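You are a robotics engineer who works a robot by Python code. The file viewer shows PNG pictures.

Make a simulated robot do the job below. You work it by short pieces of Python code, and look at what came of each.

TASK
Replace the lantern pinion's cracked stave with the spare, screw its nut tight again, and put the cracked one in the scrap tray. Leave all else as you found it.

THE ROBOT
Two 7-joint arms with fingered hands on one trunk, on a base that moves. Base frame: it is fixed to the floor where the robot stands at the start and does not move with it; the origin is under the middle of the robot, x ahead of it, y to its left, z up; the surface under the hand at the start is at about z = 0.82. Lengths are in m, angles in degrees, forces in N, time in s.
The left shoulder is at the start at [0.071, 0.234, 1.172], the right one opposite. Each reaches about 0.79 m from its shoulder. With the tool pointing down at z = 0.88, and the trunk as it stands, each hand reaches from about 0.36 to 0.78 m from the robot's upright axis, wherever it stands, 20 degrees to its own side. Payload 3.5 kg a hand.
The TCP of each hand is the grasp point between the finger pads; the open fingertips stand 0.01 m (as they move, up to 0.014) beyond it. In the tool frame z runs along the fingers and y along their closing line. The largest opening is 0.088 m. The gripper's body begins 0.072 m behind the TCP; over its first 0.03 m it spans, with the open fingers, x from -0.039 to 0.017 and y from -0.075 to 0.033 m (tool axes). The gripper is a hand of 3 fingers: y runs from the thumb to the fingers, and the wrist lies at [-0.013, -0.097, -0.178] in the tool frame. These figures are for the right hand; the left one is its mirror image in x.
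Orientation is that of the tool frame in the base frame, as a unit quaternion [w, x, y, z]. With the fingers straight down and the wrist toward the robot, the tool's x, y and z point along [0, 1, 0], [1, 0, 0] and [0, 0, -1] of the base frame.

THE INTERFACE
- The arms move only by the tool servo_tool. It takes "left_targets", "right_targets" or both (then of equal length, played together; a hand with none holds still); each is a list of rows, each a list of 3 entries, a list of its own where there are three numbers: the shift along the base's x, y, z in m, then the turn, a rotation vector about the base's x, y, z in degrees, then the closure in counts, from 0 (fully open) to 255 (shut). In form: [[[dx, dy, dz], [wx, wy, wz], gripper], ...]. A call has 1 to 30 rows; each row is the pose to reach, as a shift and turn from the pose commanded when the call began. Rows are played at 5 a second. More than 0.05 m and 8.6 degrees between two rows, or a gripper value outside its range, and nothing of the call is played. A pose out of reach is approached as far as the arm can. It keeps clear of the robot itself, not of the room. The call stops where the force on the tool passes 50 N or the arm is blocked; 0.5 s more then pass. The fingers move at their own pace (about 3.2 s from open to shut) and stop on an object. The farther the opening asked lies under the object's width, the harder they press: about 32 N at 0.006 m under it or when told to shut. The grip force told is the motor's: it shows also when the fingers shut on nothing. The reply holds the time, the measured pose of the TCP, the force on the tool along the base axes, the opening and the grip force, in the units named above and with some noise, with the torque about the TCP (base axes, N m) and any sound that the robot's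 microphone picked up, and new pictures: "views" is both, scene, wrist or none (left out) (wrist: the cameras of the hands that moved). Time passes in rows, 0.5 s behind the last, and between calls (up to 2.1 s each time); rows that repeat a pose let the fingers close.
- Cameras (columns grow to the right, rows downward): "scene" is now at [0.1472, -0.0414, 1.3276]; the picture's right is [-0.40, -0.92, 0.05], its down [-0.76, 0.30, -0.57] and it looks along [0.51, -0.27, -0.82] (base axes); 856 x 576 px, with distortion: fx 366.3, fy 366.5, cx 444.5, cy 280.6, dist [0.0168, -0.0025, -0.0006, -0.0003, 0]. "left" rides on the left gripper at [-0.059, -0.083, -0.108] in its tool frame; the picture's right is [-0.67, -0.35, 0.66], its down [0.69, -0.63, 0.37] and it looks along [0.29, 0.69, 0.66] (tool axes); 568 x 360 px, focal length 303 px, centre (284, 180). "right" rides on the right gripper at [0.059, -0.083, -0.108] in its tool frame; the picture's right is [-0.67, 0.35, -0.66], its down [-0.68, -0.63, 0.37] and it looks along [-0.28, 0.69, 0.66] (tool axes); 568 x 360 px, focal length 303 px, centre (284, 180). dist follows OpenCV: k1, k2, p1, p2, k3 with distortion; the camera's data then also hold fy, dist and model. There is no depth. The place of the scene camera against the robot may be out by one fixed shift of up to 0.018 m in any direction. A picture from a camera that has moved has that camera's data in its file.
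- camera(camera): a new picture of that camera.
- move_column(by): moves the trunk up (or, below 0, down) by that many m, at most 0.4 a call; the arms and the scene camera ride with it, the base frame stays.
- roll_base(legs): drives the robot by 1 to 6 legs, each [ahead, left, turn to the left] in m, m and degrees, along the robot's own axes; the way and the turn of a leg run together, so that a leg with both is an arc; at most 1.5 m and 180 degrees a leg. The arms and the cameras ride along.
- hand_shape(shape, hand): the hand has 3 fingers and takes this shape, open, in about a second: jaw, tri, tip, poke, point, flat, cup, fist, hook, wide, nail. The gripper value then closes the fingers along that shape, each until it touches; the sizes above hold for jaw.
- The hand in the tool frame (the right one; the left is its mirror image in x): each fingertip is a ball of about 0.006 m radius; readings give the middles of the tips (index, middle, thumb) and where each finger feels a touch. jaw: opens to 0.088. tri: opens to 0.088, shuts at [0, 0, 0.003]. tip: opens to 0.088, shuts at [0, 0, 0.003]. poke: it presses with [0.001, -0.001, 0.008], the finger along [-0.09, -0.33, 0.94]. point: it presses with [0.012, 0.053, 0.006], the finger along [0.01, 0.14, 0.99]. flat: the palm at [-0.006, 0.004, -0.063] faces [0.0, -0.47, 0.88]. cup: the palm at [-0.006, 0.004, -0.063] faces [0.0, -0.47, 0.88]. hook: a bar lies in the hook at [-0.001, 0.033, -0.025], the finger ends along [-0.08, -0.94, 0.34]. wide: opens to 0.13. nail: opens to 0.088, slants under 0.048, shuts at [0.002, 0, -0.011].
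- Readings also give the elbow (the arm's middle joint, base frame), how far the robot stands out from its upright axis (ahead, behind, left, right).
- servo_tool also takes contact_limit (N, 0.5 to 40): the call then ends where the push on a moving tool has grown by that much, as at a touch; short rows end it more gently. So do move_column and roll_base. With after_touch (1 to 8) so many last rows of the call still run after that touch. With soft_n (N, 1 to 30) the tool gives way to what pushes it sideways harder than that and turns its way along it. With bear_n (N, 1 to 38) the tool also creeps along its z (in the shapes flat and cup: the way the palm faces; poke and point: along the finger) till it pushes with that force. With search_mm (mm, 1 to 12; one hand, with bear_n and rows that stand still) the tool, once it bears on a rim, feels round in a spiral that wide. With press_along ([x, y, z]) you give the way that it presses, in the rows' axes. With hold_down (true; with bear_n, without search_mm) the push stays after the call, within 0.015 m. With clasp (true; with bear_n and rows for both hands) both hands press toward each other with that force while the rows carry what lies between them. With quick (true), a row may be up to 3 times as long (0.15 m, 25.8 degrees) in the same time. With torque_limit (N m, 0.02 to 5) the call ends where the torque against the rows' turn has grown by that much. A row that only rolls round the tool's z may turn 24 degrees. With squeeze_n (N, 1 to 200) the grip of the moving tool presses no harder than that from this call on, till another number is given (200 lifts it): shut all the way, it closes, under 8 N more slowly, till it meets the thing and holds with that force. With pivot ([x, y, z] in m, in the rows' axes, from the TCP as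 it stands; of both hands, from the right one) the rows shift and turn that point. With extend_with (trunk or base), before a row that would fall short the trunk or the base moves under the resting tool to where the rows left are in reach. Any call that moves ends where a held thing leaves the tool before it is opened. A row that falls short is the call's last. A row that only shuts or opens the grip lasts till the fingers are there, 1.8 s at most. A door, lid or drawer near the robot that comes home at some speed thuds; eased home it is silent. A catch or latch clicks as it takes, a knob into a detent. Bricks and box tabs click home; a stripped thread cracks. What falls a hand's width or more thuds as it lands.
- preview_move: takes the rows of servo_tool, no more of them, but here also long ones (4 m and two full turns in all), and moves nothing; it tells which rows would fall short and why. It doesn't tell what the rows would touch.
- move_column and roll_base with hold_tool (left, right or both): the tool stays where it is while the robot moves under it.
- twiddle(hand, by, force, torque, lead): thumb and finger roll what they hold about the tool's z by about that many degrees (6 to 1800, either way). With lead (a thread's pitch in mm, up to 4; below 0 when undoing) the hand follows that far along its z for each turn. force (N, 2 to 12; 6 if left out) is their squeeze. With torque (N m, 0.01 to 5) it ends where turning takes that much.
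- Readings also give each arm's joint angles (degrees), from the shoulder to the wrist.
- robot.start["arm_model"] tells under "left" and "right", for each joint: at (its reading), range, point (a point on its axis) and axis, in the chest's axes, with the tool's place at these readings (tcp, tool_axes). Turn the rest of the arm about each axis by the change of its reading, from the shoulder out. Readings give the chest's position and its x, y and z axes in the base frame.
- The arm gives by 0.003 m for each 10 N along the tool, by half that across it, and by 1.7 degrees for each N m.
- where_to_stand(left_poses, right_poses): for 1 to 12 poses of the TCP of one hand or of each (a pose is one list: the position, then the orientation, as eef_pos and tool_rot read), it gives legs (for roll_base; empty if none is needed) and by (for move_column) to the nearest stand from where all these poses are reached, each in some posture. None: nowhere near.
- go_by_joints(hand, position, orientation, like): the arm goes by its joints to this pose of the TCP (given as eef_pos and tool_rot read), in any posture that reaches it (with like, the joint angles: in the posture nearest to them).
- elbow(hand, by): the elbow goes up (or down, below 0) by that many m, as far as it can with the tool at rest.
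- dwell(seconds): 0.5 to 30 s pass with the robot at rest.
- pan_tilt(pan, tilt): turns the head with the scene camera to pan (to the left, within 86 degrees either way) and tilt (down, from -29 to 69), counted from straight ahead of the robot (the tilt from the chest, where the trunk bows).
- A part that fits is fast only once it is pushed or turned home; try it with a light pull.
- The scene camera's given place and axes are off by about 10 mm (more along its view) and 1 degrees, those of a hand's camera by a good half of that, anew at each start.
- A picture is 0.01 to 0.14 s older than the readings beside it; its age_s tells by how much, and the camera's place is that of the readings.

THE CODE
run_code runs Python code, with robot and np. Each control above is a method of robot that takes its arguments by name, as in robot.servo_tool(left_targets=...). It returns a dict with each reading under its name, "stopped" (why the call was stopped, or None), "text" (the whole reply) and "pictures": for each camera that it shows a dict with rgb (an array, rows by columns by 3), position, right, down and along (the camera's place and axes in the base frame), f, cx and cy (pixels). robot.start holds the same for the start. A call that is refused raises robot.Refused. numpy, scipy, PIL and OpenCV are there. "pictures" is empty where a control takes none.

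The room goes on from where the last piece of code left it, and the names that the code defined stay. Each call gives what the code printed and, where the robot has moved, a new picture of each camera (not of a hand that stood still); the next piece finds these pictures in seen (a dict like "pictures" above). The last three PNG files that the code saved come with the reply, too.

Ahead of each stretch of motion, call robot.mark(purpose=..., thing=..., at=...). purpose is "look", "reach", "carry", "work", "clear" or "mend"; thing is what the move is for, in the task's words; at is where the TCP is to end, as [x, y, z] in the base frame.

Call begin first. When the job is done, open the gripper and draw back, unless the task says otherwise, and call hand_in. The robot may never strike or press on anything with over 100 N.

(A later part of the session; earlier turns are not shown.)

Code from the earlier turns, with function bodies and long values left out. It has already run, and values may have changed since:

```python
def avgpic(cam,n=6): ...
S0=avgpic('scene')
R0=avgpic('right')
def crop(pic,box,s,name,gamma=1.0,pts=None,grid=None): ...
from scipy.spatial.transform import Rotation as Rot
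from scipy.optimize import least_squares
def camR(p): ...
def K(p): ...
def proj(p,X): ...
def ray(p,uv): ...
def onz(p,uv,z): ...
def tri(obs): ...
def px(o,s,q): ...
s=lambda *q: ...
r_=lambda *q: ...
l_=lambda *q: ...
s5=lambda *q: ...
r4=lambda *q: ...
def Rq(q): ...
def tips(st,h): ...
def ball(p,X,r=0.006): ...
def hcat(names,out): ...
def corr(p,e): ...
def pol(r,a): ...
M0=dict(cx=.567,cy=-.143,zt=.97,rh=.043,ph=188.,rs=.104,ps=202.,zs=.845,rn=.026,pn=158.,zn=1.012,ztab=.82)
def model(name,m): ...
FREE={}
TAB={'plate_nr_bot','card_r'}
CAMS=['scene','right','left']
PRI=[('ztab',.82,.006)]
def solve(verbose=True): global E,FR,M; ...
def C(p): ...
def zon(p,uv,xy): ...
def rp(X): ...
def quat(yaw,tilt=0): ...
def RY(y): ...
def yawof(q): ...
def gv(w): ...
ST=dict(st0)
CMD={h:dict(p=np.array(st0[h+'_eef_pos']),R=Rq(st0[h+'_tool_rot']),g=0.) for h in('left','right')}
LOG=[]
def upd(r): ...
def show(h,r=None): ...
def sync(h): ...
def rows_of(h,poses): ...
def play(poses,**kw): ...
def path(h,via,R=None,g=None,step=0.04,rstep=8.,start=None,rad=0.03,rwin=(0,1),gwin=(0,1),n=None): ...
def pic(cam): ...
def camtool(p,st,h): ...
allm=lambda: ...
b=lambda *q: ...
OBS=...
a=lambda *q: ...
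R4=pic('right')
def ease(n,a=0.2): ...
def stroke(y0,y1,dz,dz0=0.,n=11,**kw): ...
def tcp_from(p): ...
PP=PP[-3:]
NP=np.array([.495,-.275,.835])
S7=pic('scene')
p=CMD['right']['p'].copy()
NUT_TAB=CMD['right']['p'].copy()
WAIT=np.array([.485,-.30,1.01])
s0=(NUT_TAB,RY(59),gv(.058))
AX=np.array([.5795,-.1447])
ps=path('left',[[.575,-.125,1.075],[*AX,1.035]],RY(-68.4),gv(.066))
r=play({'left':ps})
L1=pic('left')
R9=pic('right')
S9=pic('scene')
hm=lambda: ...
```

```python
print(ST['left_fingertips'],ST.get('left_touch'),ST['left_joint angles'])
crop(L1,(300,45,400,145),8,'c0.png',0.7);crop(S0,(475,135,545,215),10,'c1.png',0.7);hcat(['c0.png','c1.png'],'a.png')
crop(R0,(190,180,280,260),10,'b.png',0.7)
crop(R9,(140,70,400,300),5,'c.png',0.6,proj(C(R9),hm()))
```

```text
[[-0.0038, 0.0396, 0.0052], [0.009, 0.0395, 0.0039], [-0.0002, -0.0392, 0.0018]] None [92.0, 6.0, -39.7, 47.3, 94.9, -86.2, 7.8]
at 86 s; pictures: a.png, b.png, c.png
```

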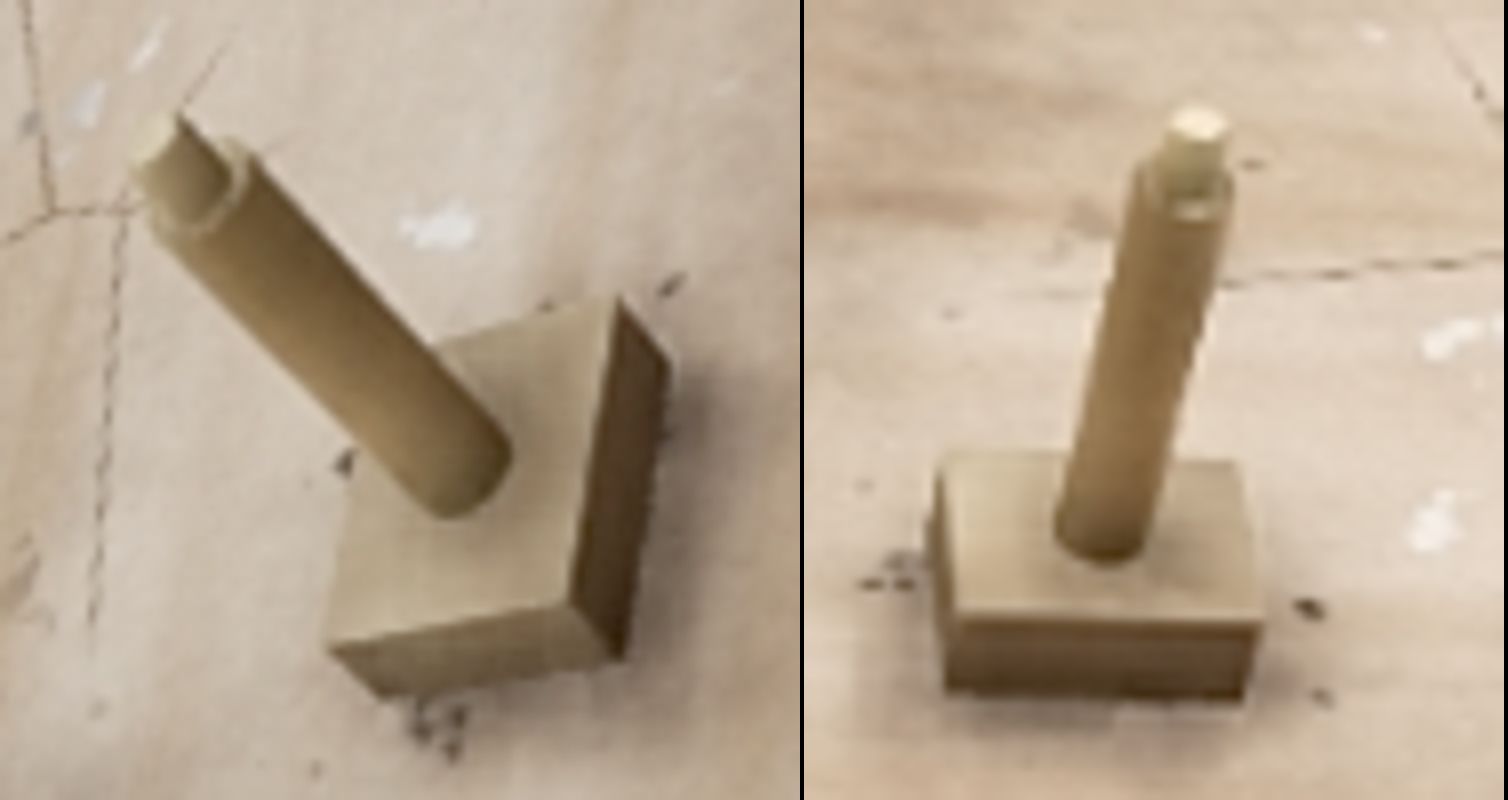

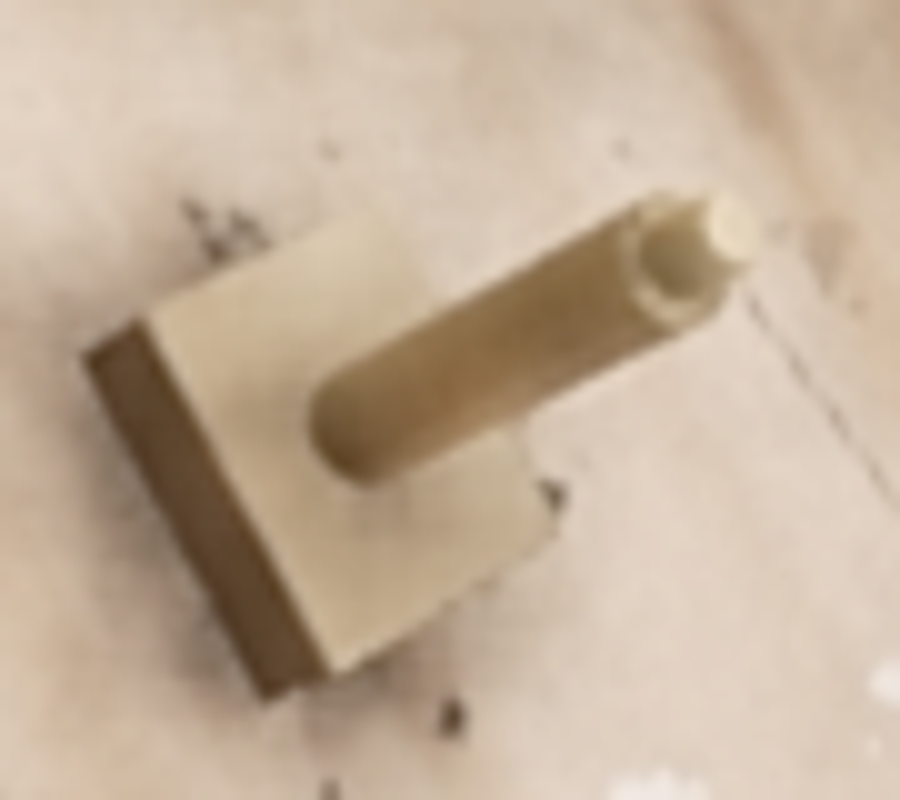

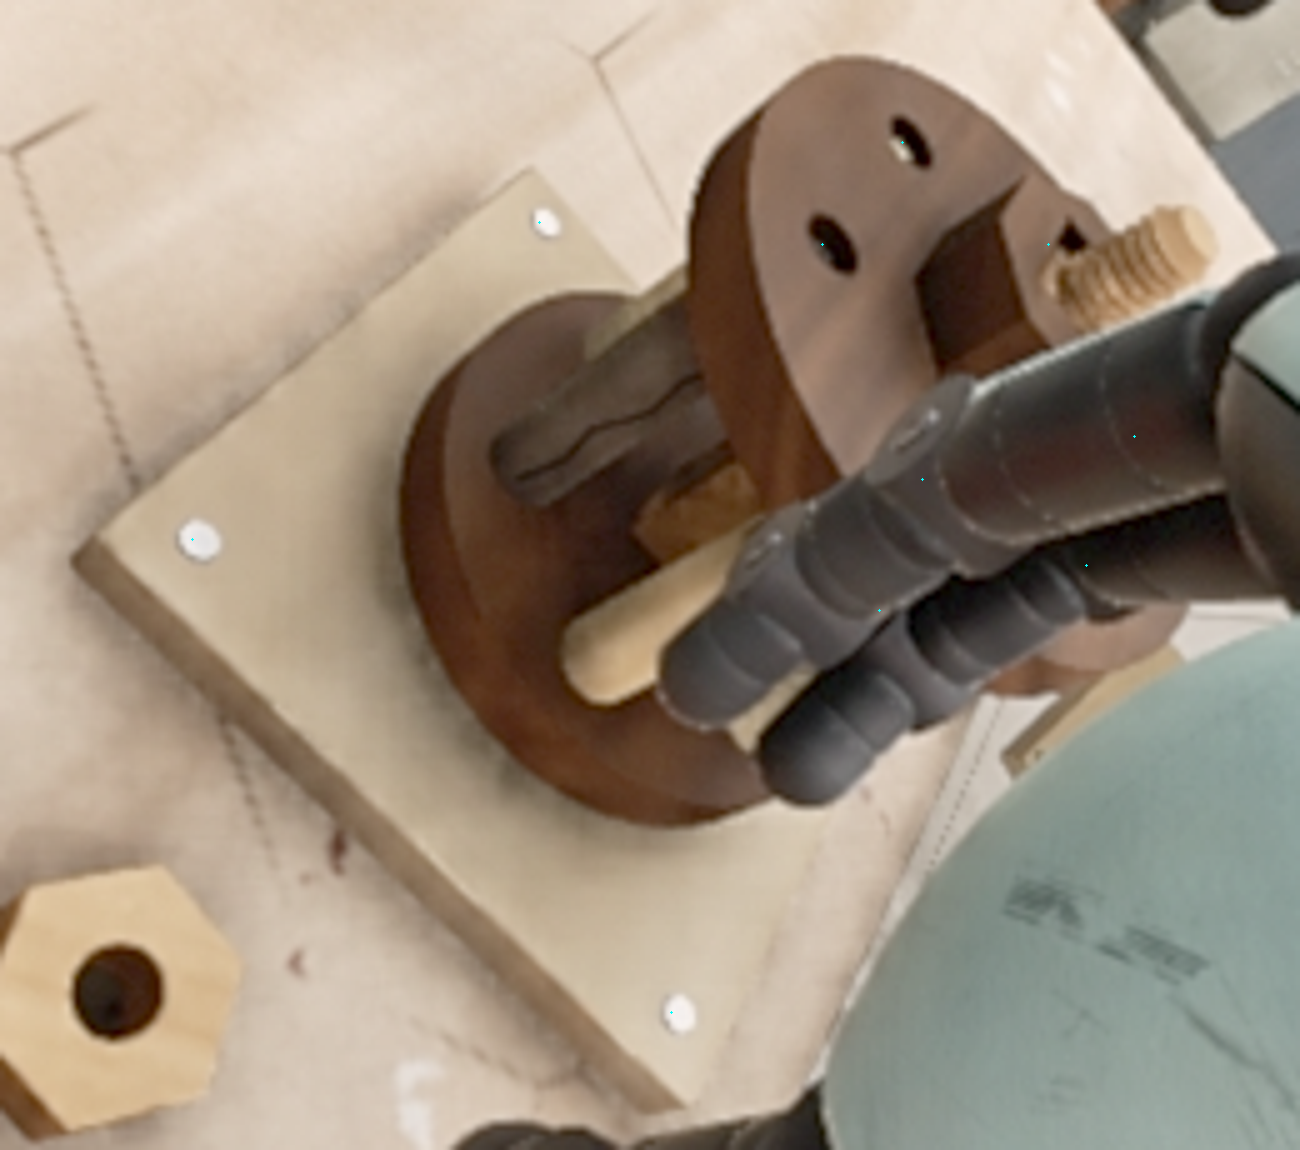

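```python
OBS=[o for o in OBS if not(isinstance(o[1],str) and o[1] in('sparetop','blk_nl','blk_nr'))]
a=lambda *q:px((238,150),4,q);b=lambda *q:px((300,45),8,q);c=lambda x,y:px((475,135),10,(x-804,y));d=lambda *q:px((190,180),10,q);e=lambda *q:px((140,70),5,q);f=lambda *q:px((110,150),4,q)
FREE['sparefoot']=np.array([.599,-.392,.845]);FREE['spareshoulder']=np.array([.599,-.392,.925]);FREE['stud']=np.array([.579,-.145,1.015]);FREE['nuttab']=np.array([.495,-.274,.84])
OBS+=[(L1,('H',0),a(822,317),.5),(L1,('H',1),a(576,165),.5),(L1,('H',5),a(794,668),.5),(L1,('S',0),a(1232,241),.5),(L1,'stud',a(375,378),.8),(R9,'stud',e(1197,234),.8),(S0,'stud',s(396,109),.6),
(L1,'sparetop',b(155,143),.7),(S0,'sparetop',c(1198,122),.6),(R0,'sparetop',d(733,230),.6),
(L1,'spareshoulder',b(198,188),.7),(S0,'spareshoulder',c(1186,182),.7),(R0,'spareshoulder',d(678,262),.7),
(L1,'sparefoot',b(460,468),.8),(S0,'sparefoot',c(1102,530),.8),(R0,'sparefoot',d(360,432),.8),
(L1,'blk_nl',b(568,602),.6),(S0,'blk_nl',c(952,614),.6),(R0,'blk_nl',d(143,315),.6),
(L1,'blk_nr',b(617,293),.6),(S0,'blk_nr',c(1263,621),.6),(R0,'blk_nr',d(335,675),.6),
(R9,('S',0),e(199,540),.4),(R9,('S',-1),e(546,221),.4),(R9,('S',1),e(680,1013),.4),(R9,('H',0),e(834,244),.5),(R9,('H',-1),e(910,142),.5),(R9,'nuttab',e(118,991),.5),(L1,'nuttab',(480.7,132.3),1),(S9,'nuttab',(473.4,245.6),1),
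(R4,('H',0),f(301,176),.5),(R4,('H',1),f(99,490),.5),(R4,('S',0),(42.7,199.3),.8)]
PE={}
def solve(verbose=True):
    global E,M,FR,PE
    mk=list(M0);fk=list(FREE);ids=list(dict.fromkeys(id(o[0]) for o in OBS));n0=18+len(mk);n1=n0+3*len(fk)
    def un(x):
        e={c:x[6*i:6*i+6] for i,c in enumerate(CAMS)};m=dict(zip(mk,x[18:n0]));f=dict(zip(fk,x[n0:n1].reshape(-1,3)));return e,m,f,dict(zip(ids,x[n1:].reshape(-1,6)))
    def res(x):
        e,m,f,pe=un(x);out=[];cache={}
        for p,w,uv,sg in OBS:
            if id(p) not in cache:
                q=corr(p,e[p['cam']]+pe[id(p)]);cache[id(p)]=(q,camR(q))
            q,R=cache[id(p)]
            X=f[w] if isinstance(w,str) else (model(w,m) if isinstance(w,tuple) else w)
            if 'dist' in q: pr=proj(q,X)[0]
            else:
                Y=R@(X-q['position']);pr=np.array([q['cx'],q['cy']])+q['f']*Y[:2]/Y[2]
            out+=list((pr-uv)/sg)
        out+=list(e['scene']/np.array([.008,.008,.012,.012,.012,.012]))
        for c in CAMS[1:]: out+=list(e[c]/np.array([.0035,.0035,.005,.008,.008,.008]))
        for i in ids: out+=list(pe[i]/np.array([.0006]*3+[.002]*3))
        for k in TAB: out.append((f[k][2]-m['ztab'])/.0005)
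        for k,v,sg in PRI: out.append((m[k]-v)/sg)
        return np.array(out)
    x0=np.r_[np.concatenate([E[c] for c in CAMS]),[M.get(k,M0[k]) for k in mk],np.array([FREE[k] for k in fk]).ravel(),np.zeros(6*len(ids))]
    so=least_squares(res,x0,x_scale='jac',loss='soft_l1',f_scale=2,max_nfev=15);E,M,FR,PE=un(so.x)
    sd=np.sqrt(np.diag(np.linalg.pinv(so.jac.T@so.jac,rcond=1e-16)));_,ms,fs,_=un(sd)
    print('cost',so.cost,len(so.fun))
    for c in CAMS: print(c,E[c][:3],np.degrees(E[c][3:]))
    print({k:(round(float(M[k]),4),round(float(ms[k]),4)) for k in mk})
    for k in fk: print(k,FR[k],fs[k])
    for i,o in enumerate(OBS):
        rr=so.fun[2*i:2*i+2]
        if np.linalg.norm(rr)>2.5: print('big',o[0]['cam'],o[1],rr*o[3])
def C(p): return corr(p,E[p['cam']]+PE.get(id(p),0))
solve()
c0=np.array([M['cx'],M['cy'],0])
X=onz(C(L1),a(681,537),M['zt']);zh=zon(C(L1),a(615,515),X)[2];print('hub top',zh)
print([rp(onz(C(L1),a(*q),zh)) for q in [(550,255),(633,360),(615,515),(503,601),(553,339),(528,517),(377,484)]])
```

```text
cost 25.879295907442966 271
scene [ 0.0007 -0.0016  0.0003] [-0.4766 -0.0046  0.1114]
right [ 0.0042 -0.0037  0.0094] [ 0.2313 -0.2335  0.111 ]
left [-0.0056 -0.0004 -0.0002] [-0.3049 -0.4698  0.1779]
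{'cx': (0.5795, 0.0004), 'cy': (-0.1452, 0.0003), 'zt': (0.9693, 0.0007), 'rh': (0.0458, 0.0001), 'ph': (186.671, 0.1662), 'rs': (0.1057, 0.0003), 'ps': (201.6232, 0.1443), 'zs': (0.8414, 0.0011), 'rn': (0.0241, 0.0002), 'pn': (156.6658, 0.4218), 'zn': (1.0112, 0.0007), 'ztab': (0.8232, 0.0028)}
sparetop [ 0.6024 -0.3942  0.9362] [0.0013 0.0013 0.0017]
blk_nl [ 0.5924 -0.3573  0.8434] [0.0012 0.0012 0.0021]
blk_nr [ 0.5688 -0.4116  0.8442] [0.0012 0.0014 0.0022]
plate_nr_top [ 0.4627 -0.1917  0.8375] [0.0013 0.001  0.0033]
plate_nr_bot [ 0.4628 -0.1912  0.8232] [0.0012 0.001  0.0028]
card_r [ 0.6438 -0.3098  0.8232] [0.0027 0.0015 0.0029]
sparefoot [ 0.6022 -0.3945  0.8446] [0.0017 0.0018 0.0026]
spareshoulder [ 0.6022 -0.3944  0.9244] [0.0014 0.0014 0.0018]
stud [ 0.5798 -0.1453  1.0139] [0.0007 0.0005 0.0009]
nuttab [ 0.494  -0.2741  0.8417] [0.0007 0.0006 0.0017]
hub top 0.9910553155443836
[(np.float64(0.0259), np.float64(225.2)), (np.float64(0.0257), np.float64(180.1)), (np.float64(0.0257), np.float64(134.0)), (np.float64(0.0257), np.float64(89.9)), (np.float64(0.0168), np.float64(202.1)), (np.float64(0.0172), np.float64(110.6)), (np.float64(0.0176), np.float64(20.5))]
at 86 s; pictures: none, as the robot has not moved
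```

```python
HUB=np.array([.5781,-.1457,.9845])
ps=path('left',[[HUB[0],HUB[1],1.02],HUB],RY(-68),gv(.060),step=.018)
ps+=[(HUB,RY(-68),gv(.028))]
r=play({'left':ps})
print(r['left_fingertips'],r.get('left_touch'))
L2=pic('left');stL2=dict(ST);S10=pic('scene')
crop(L2,(238,130,568,360),4,'a.png',0.7,proj(C(L2),hm()))
crop(S10,(320,110,440,230),8,'b.png',0.7)
```

```text
t=88.3 left p=[0.5771, -0.147, 0.985] yaw=-68.2 z=(-0.004,-0.001) F=[-1.8, 1.7, -0.5] M=[0.03, 0.06, -0.09] w=0.0349 gf=31.3 stop=None
[[-0.0025, 0.0271, 0.0031], [0.0104, 0.0262, 0.0031], [-0.0008, -0.0269, 0.0031]] [[-0.0021, 0.0234, 0.0034], [0.01, 0.0225, 0.0031], [-0.0009, -0.0243, 0.0037]]
at 88 s; pictures: scene, left, a.png, b.png
```

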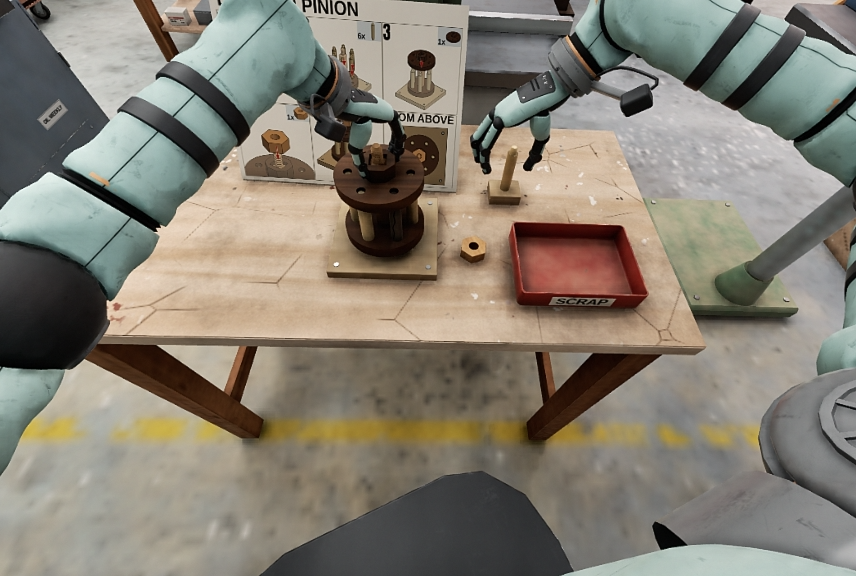

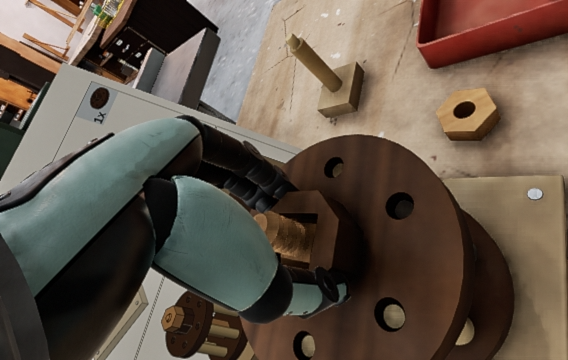

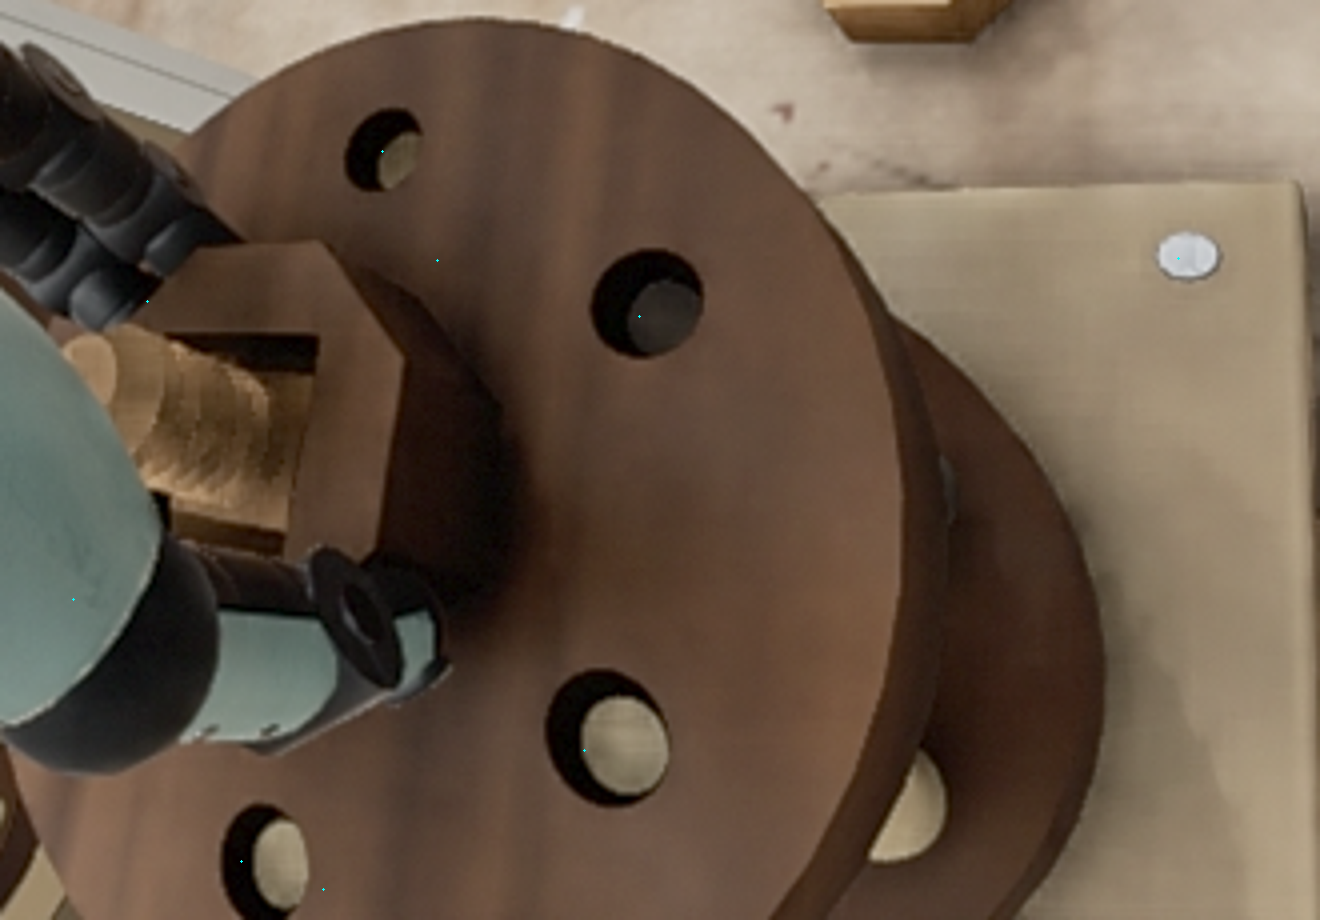

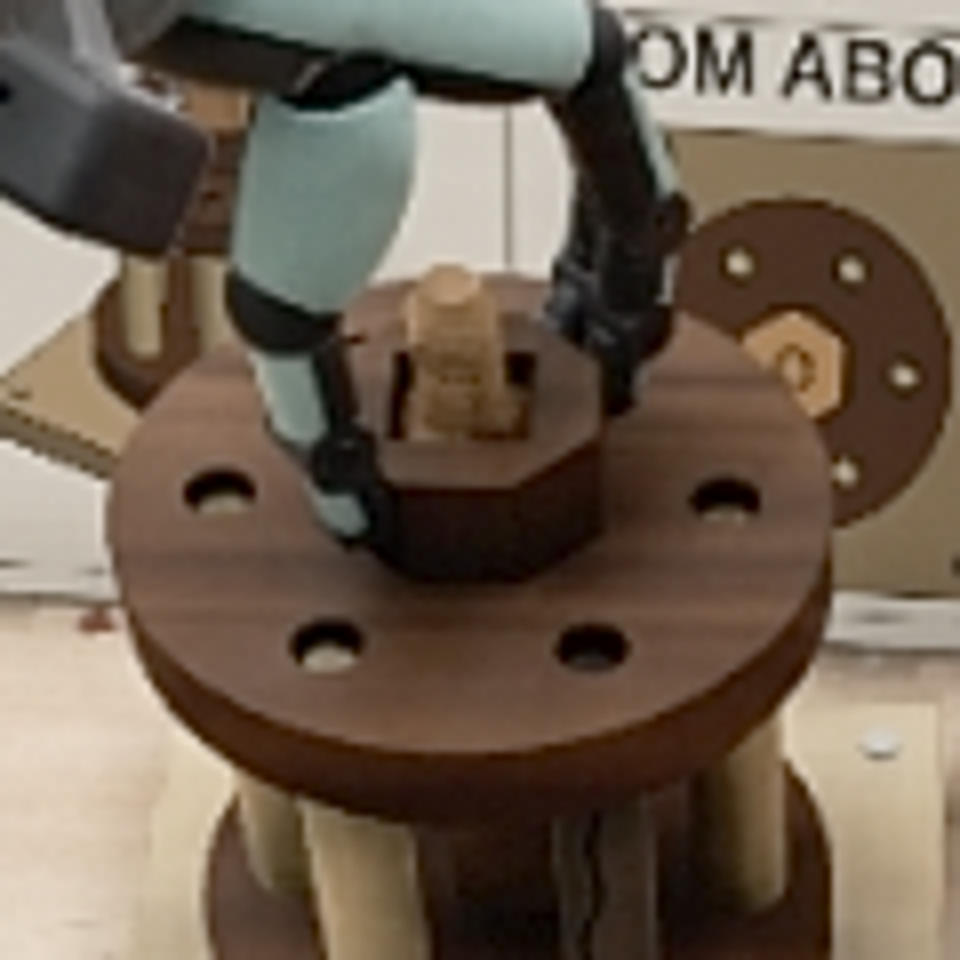

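```python
a=lambda *q:px((238,130),4,q)
print([rp(onz(C(L2),a(*q),M['zt'])) for q in [(385,150),(647,303),(607,738),(265,862)]])
robot.mark(purpose='carry',thing='top disc of the lantern pinion',at=[.60,.06,1.08])
P1=HUB+[-.0003,.0003,0]
r=play({'left':[(P1+[0,0,.0003],RY(-69.3),gv(.028)),(P1+[0,0,.0015],RY(-70.3),gv(.028)),(P1+[0,0,.004],RY(-70.3),gv(.028)),(P1+[0,0,.007],RY(-70.3),gv(.028))]},contact_limit=15)
L3=pic('left');R10=pic('right')
crop(L3,(238,130,568,360),4,'a.png',0.6,proj(C(L3),hm()+[0,0,.007]))
crop(R10,(200,60,400,250),5,'b.png',0.6)
```

```text
[(np.float64(0.046), np.float64(246.3)), (np.float64(0.0472), np.float64(188.0)), (np.float64(0.0469), np.float64(129.9)), (np.float64(0.0449), np.float64(70.9))]
t=89.4 left p=[0.5777, -0.145, 0.9918] yaw=-70.3 z=(0.002,-0.002) F=[-0.4, -0.1, -2.0] M=[-0.04, -0.01, -0.01] w=0.034 gf=31.8 stop=None
at 89 s; pictures: scene, left, a.png, b.png
```

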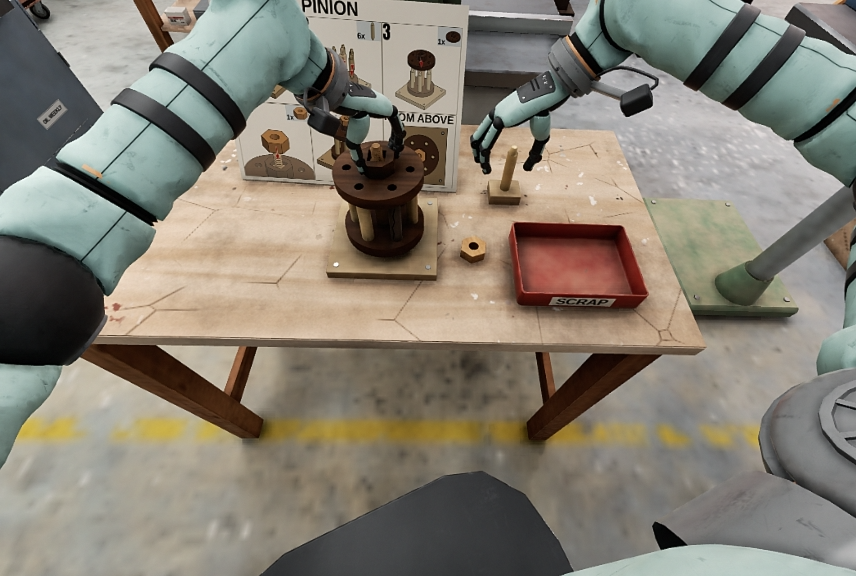

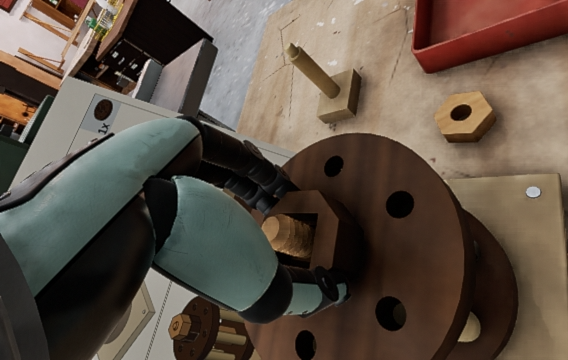

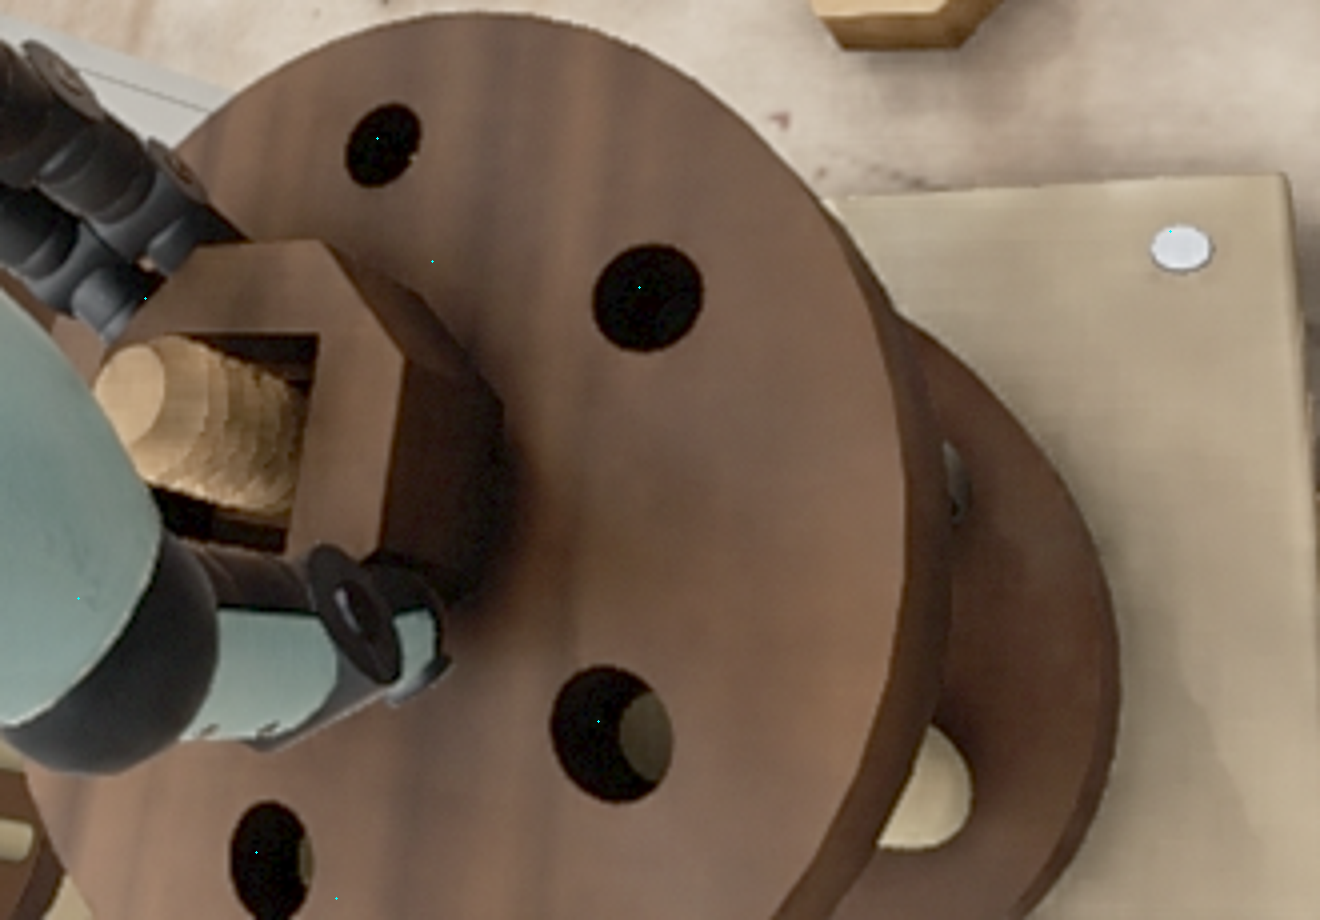

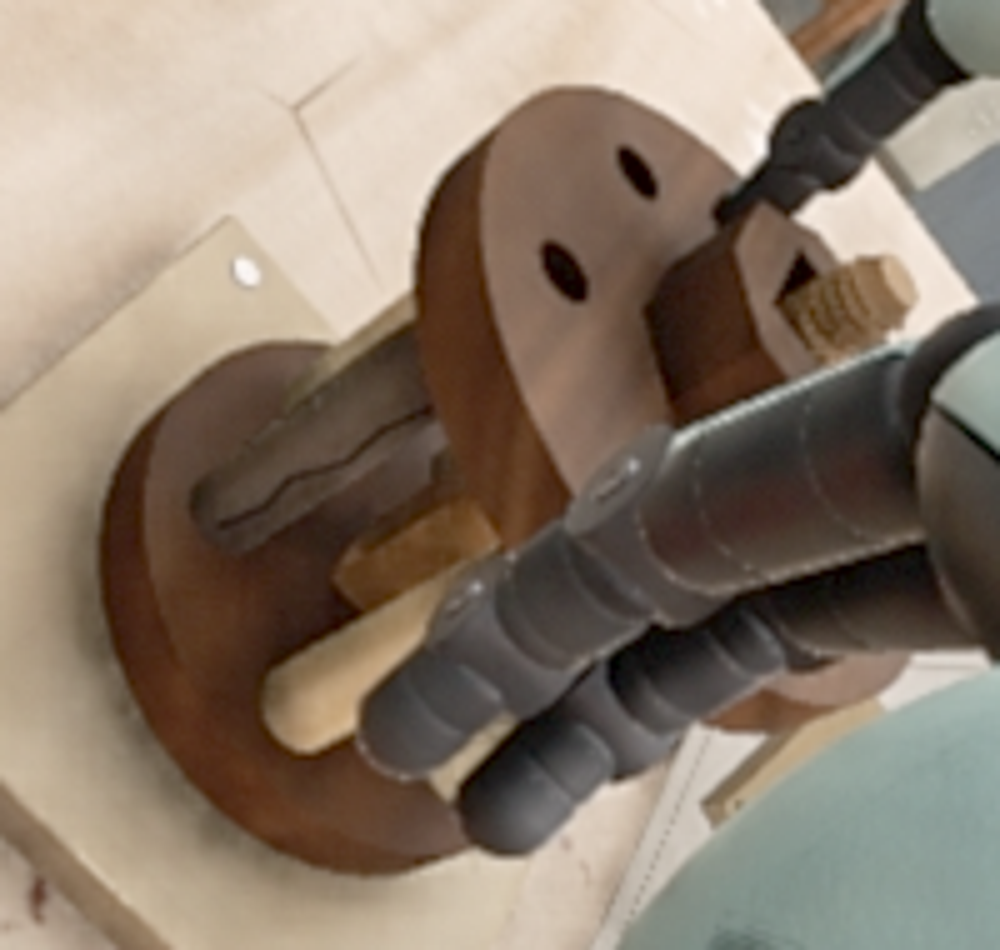

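```python
stL3=dict(ST)
r=play({'left':[(P1+[0,0,z],RY(-70.3),gv(.028)) for z in(.012,.02,.03,.04)]},contact_limit=10)
L4=pic('left');stL4=dict(ST);R11=pic('right');S11=pic('scene')
ASIDE=np.array([.575,.07,1.085])
if not r['stopped']:
    ps=path('left',[P1+[0,0,.10],ASIDE],rad=.022,step=.03)
    print(robot.preview_move(left_targets=rows_of('left',ps))['text'])
    r=play({'left':ps})
L5=pic('left');S12=pic('scene');R12=pic('right')
crop(L5,(238,130,568,360),4,'a.png',0.6)
crop(S12,(325,130,445,290),7,'b.png',0.7,proj(C(S12),hm()[:6]-[0,0,.004]))
crop(R12,(200,60,400,250),5,'c.png',0.6,proj(C(R12),hm()[:6]-[0,0,.004]))
```

```text
t=92.0 left p=[0.577, -0.1442, 1.0271] yaw=-70.3 z=(0.000,-0.002) F=[-0.6, 0.0, -0.5] M=[0.01, 0.01, 0.01] w=0.0334 gf=29.9 stop=None
every row is in reach
left fingertips at the last pose, as now bent (base frame): [[0.577, 0.045, 1.084], [0.591, 0.048, 1.083], [0.565, 0.097, 1.084]]
t=94.8 left p=[0.5711, 0.0718, 1.0871] yaw=-70.3 z=(0.001,-0.004) F=[0.2, 0.5, -0.4] M=[0.0, 0.0, 0.01] w=0.0337 gf=30.2 stop=None
at 95 s; pictures: scene, left, a.png, b.png, c.png
```

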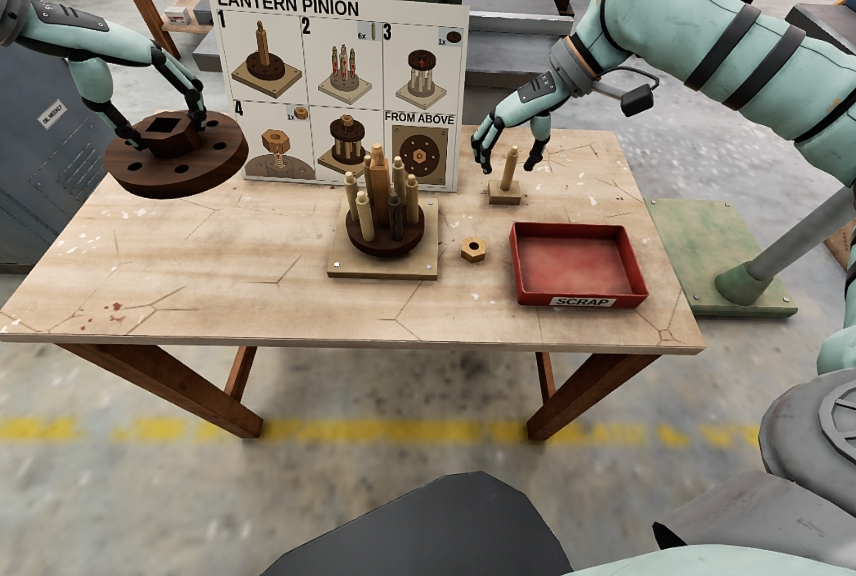

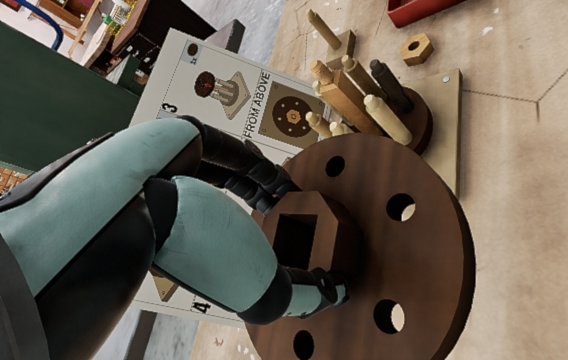

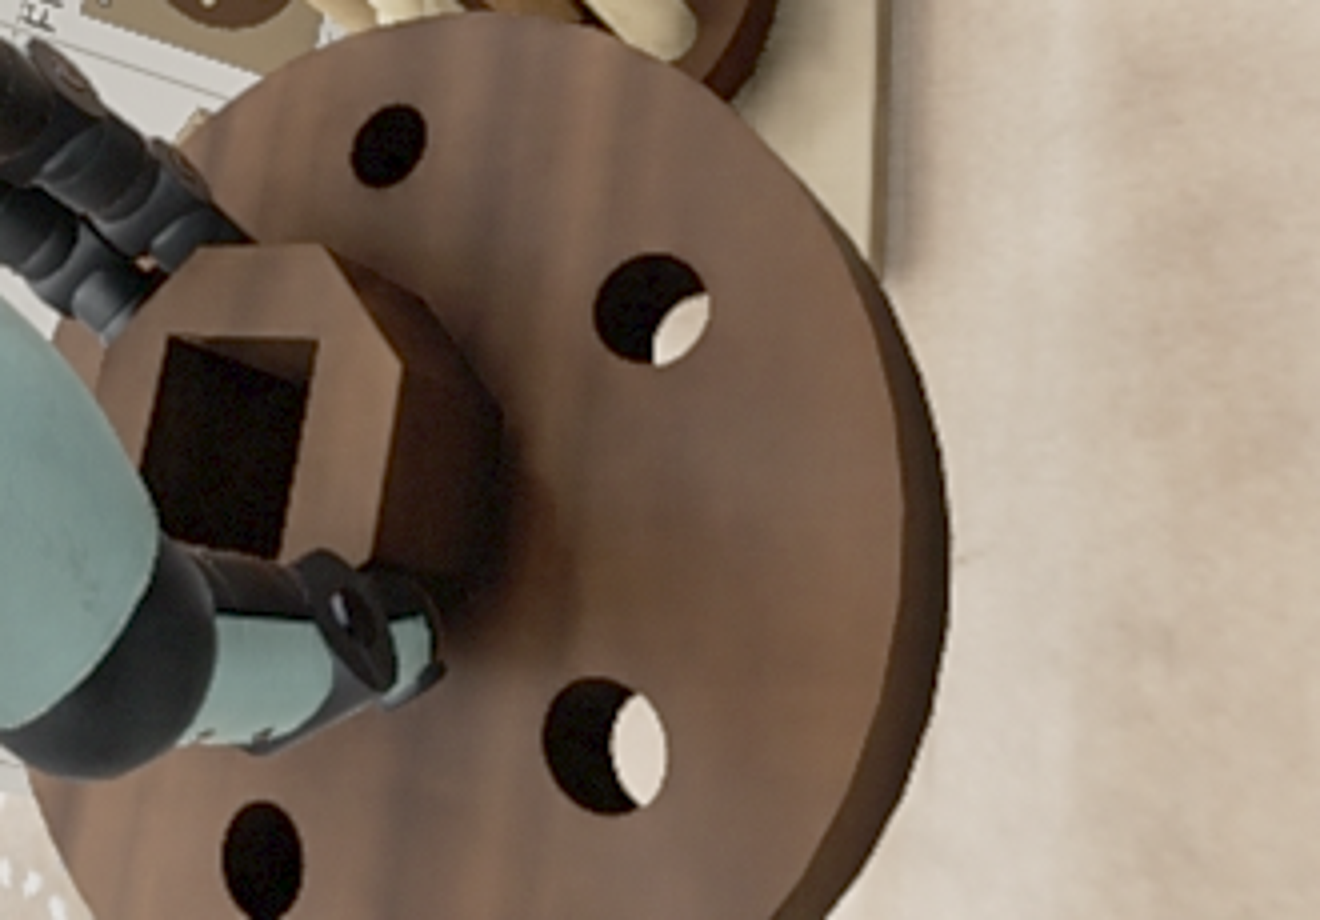

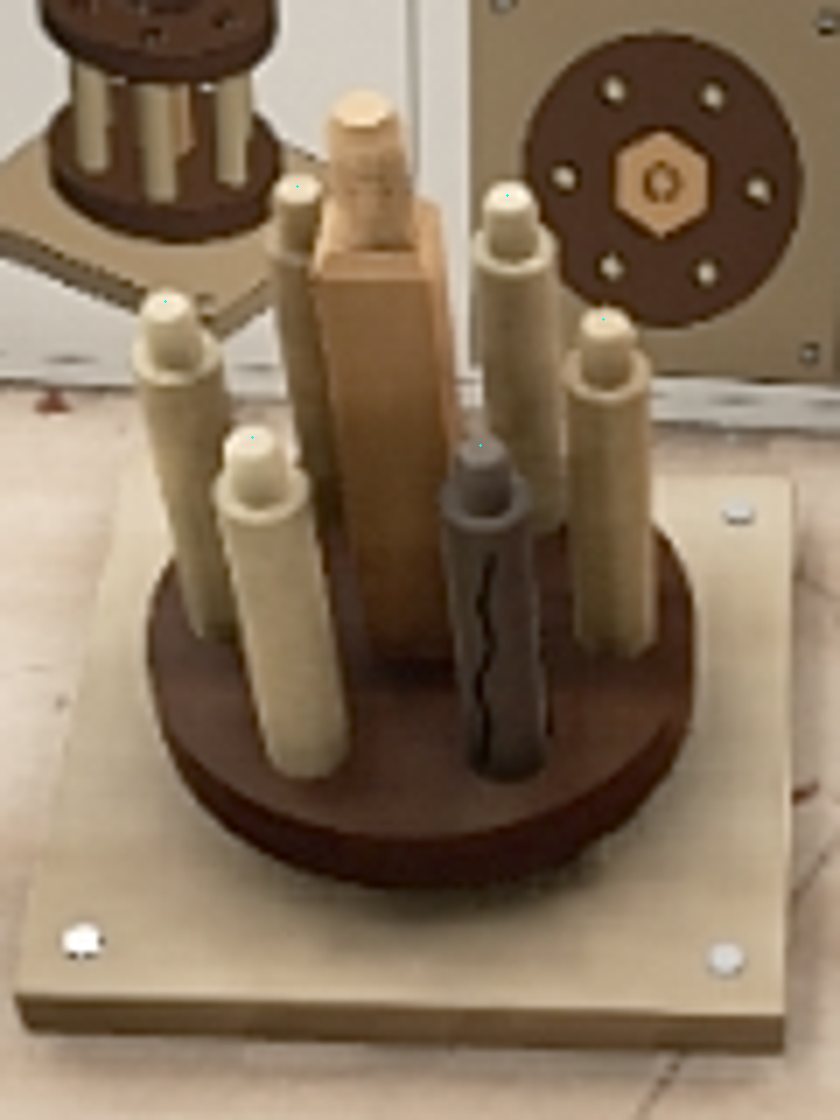

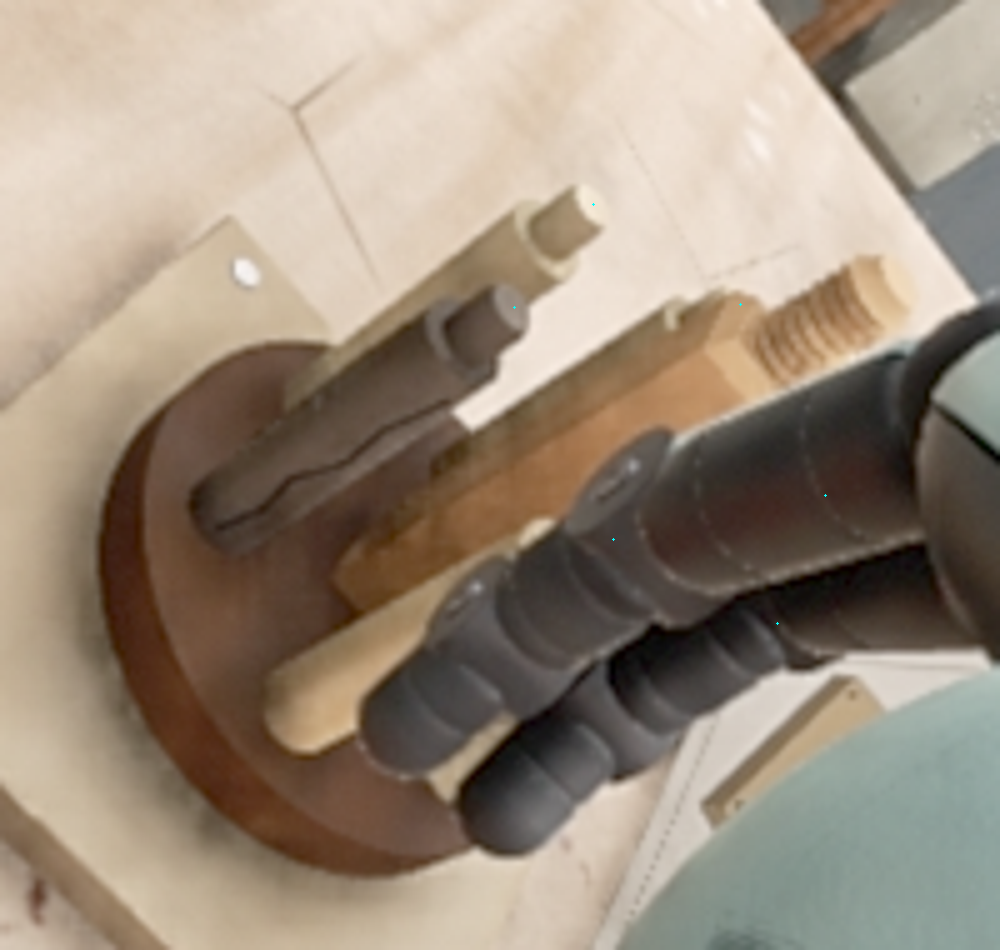

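```python
def meanpos(h,n): return np.mean([l[h+'_eef_pos'] for l in LOG[-n:]],0)
print(meanpos('right',5),CMD['right']['p'])
CMD['right']['p']=meanpos('right',5)
H0=model(('H',0),M);YS=98
def tcp_for(xy,yaw,off=(-.0015,-.0005)): return (np.r_[xy[:2],0]-RY(yaw).apply([off[0],off[1],0]))[:2]
G=np.r_[tcp_for(H0,YS),.945];print(H0,G)
robot.mark(purpose='reach',thing='cracked stave',at=list(G))
r=play({'right':path('right',[[G[0]-.005,G[1]-.01,1.005],[G[0],G[1],.985]],RY(YS),gv(.034))})
print(ST['left_eef_pos'],ST['right_fingertips'])
R13=pic('right');st13=dict(ST);print(tcp_from(R13))
crop(R13,(120,130,400,360),4,'a.png',0.6,np.vstack([proj(C(R13),hm()[:6]-[0,0,.005]),proj(C(R13),hm()[6:])]))
```

```text
[ 0.4833 -0.2996  1.01  ] [ 0.485 -0.3    1.01 ]
[ 0.534  -0.1505  0.9693] [ 0.5324 -0.1502  0.945 ]
t=96.4 right p=[0.5335, -0.1504, 0.986] yaw=98.1 z=(0.000,0.000) F=[-0.4, 0.1, 1.3] M=[0.03, -0.03, -0.02] w=0.0348 gf=0.0 stop=None
[0.5714, 0.0709, 1.0872] [[0.0056, 0.0225, 0.0036], [-0.0089, 0.0232, 0.003], [0.0004, -0.0231, 0.0025]]
(array([ 0.5327, -0.1495,  0.9852]), np.float64(98.07), array([-0.0015, -0.0005, -1.    ]))
at 96 s; pictures: scene, right, a.png
```

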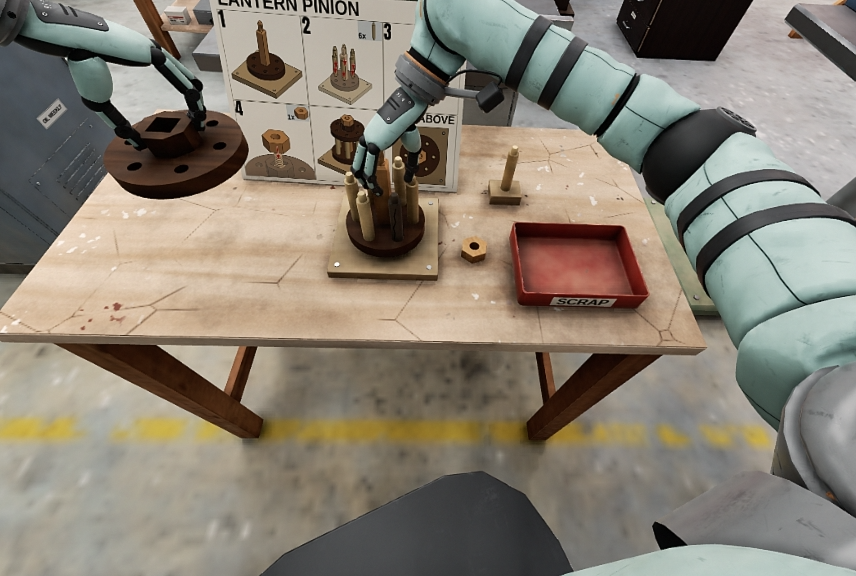

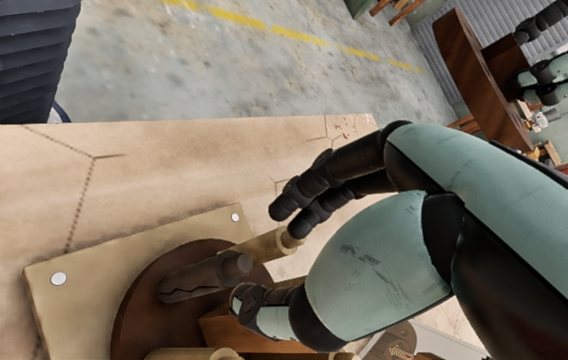

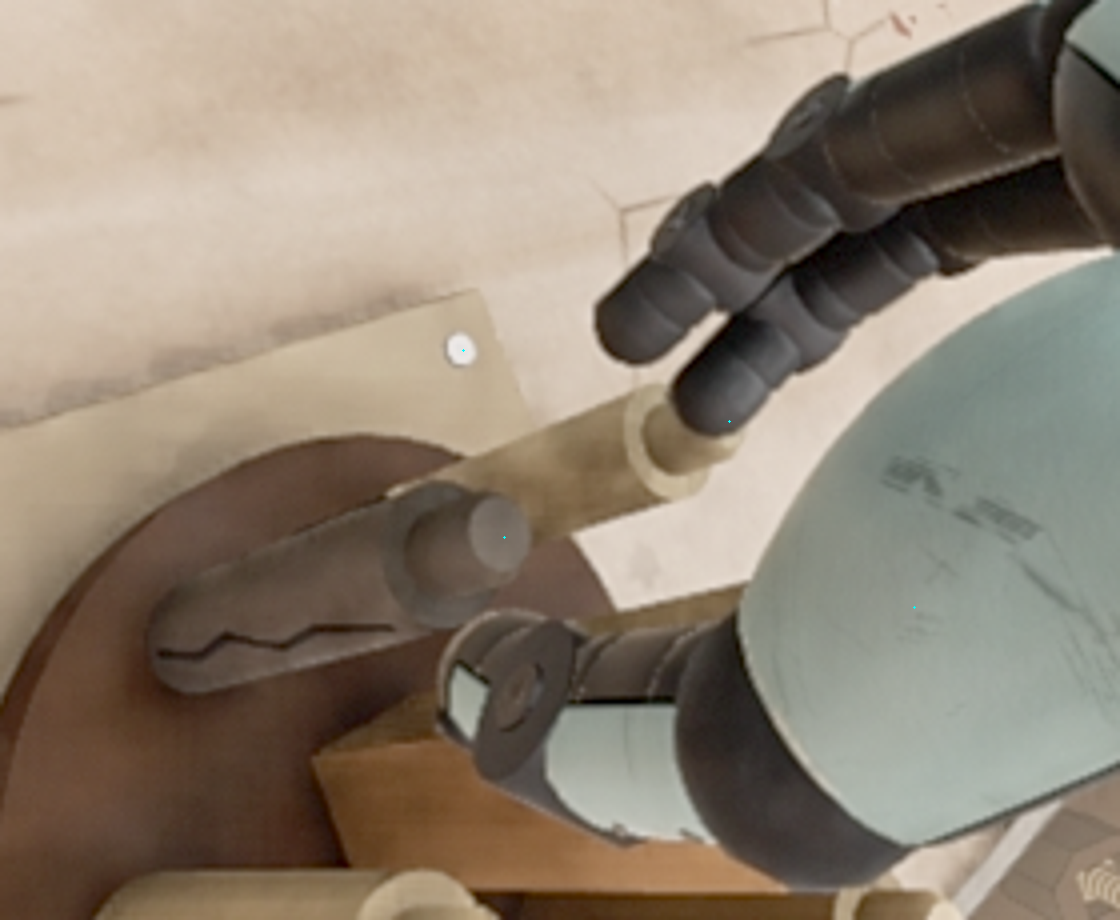

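```python
CMD['right']['p']=CMD['right']['p']+[.0004,.0002,.0004]
r=play({'right':path('right',[G],step=.012)},contact_limit=5)
R14=pic('right')
if not r['stopped']:
    r=play({'right':[(G,RY(YS),gv(.004))]},squeeze_n=16)
    print(r['right_fingertips'],r.get('right_touch'))
R15=pic('right');st15=dict(ST);S15=pic('scene')
crop(R14,(80,170,340,360),3,'c0.png',0.6);crop(R15,(80,170,340,360),3,'c1.png',0.6);hcat(['c0.png','c1.png'],'a.png')
crop(S15,(325,110,455,270),6,'b.png',0.7)
```

```text
t=98.4 right p=[0.5316, -0.1516, 0.9454] yaw=98.0 z=(-0.002,-0.000) F=[-0.3, -0.1, 0.6] M=[-0.02, -0.01, 0.0] w=0.0351 gf=0.1 stop=None
t=100.3 right p=[0.5315, -0.1515, 0.9456] yaw=98.0 z=(0.000,0.000) F=[0.6, 0.2, -0.3] M=[0.01, 0.01, 0.01] w=0.0123 gf=12.3 stop=None
[[0.0064, 0.0094, 0.0039], [-0.0099, 0.0107, 0.0022], [-0.0006, -0.0138, 0.0017]] [[0.0041, 0.0071, 0.0042], [-0.007, 0.0079, 0.0017], [-0.0017, -0.0097, 0.0016]]
at 100 s; pictures: scene, right, a.png, b.png
```

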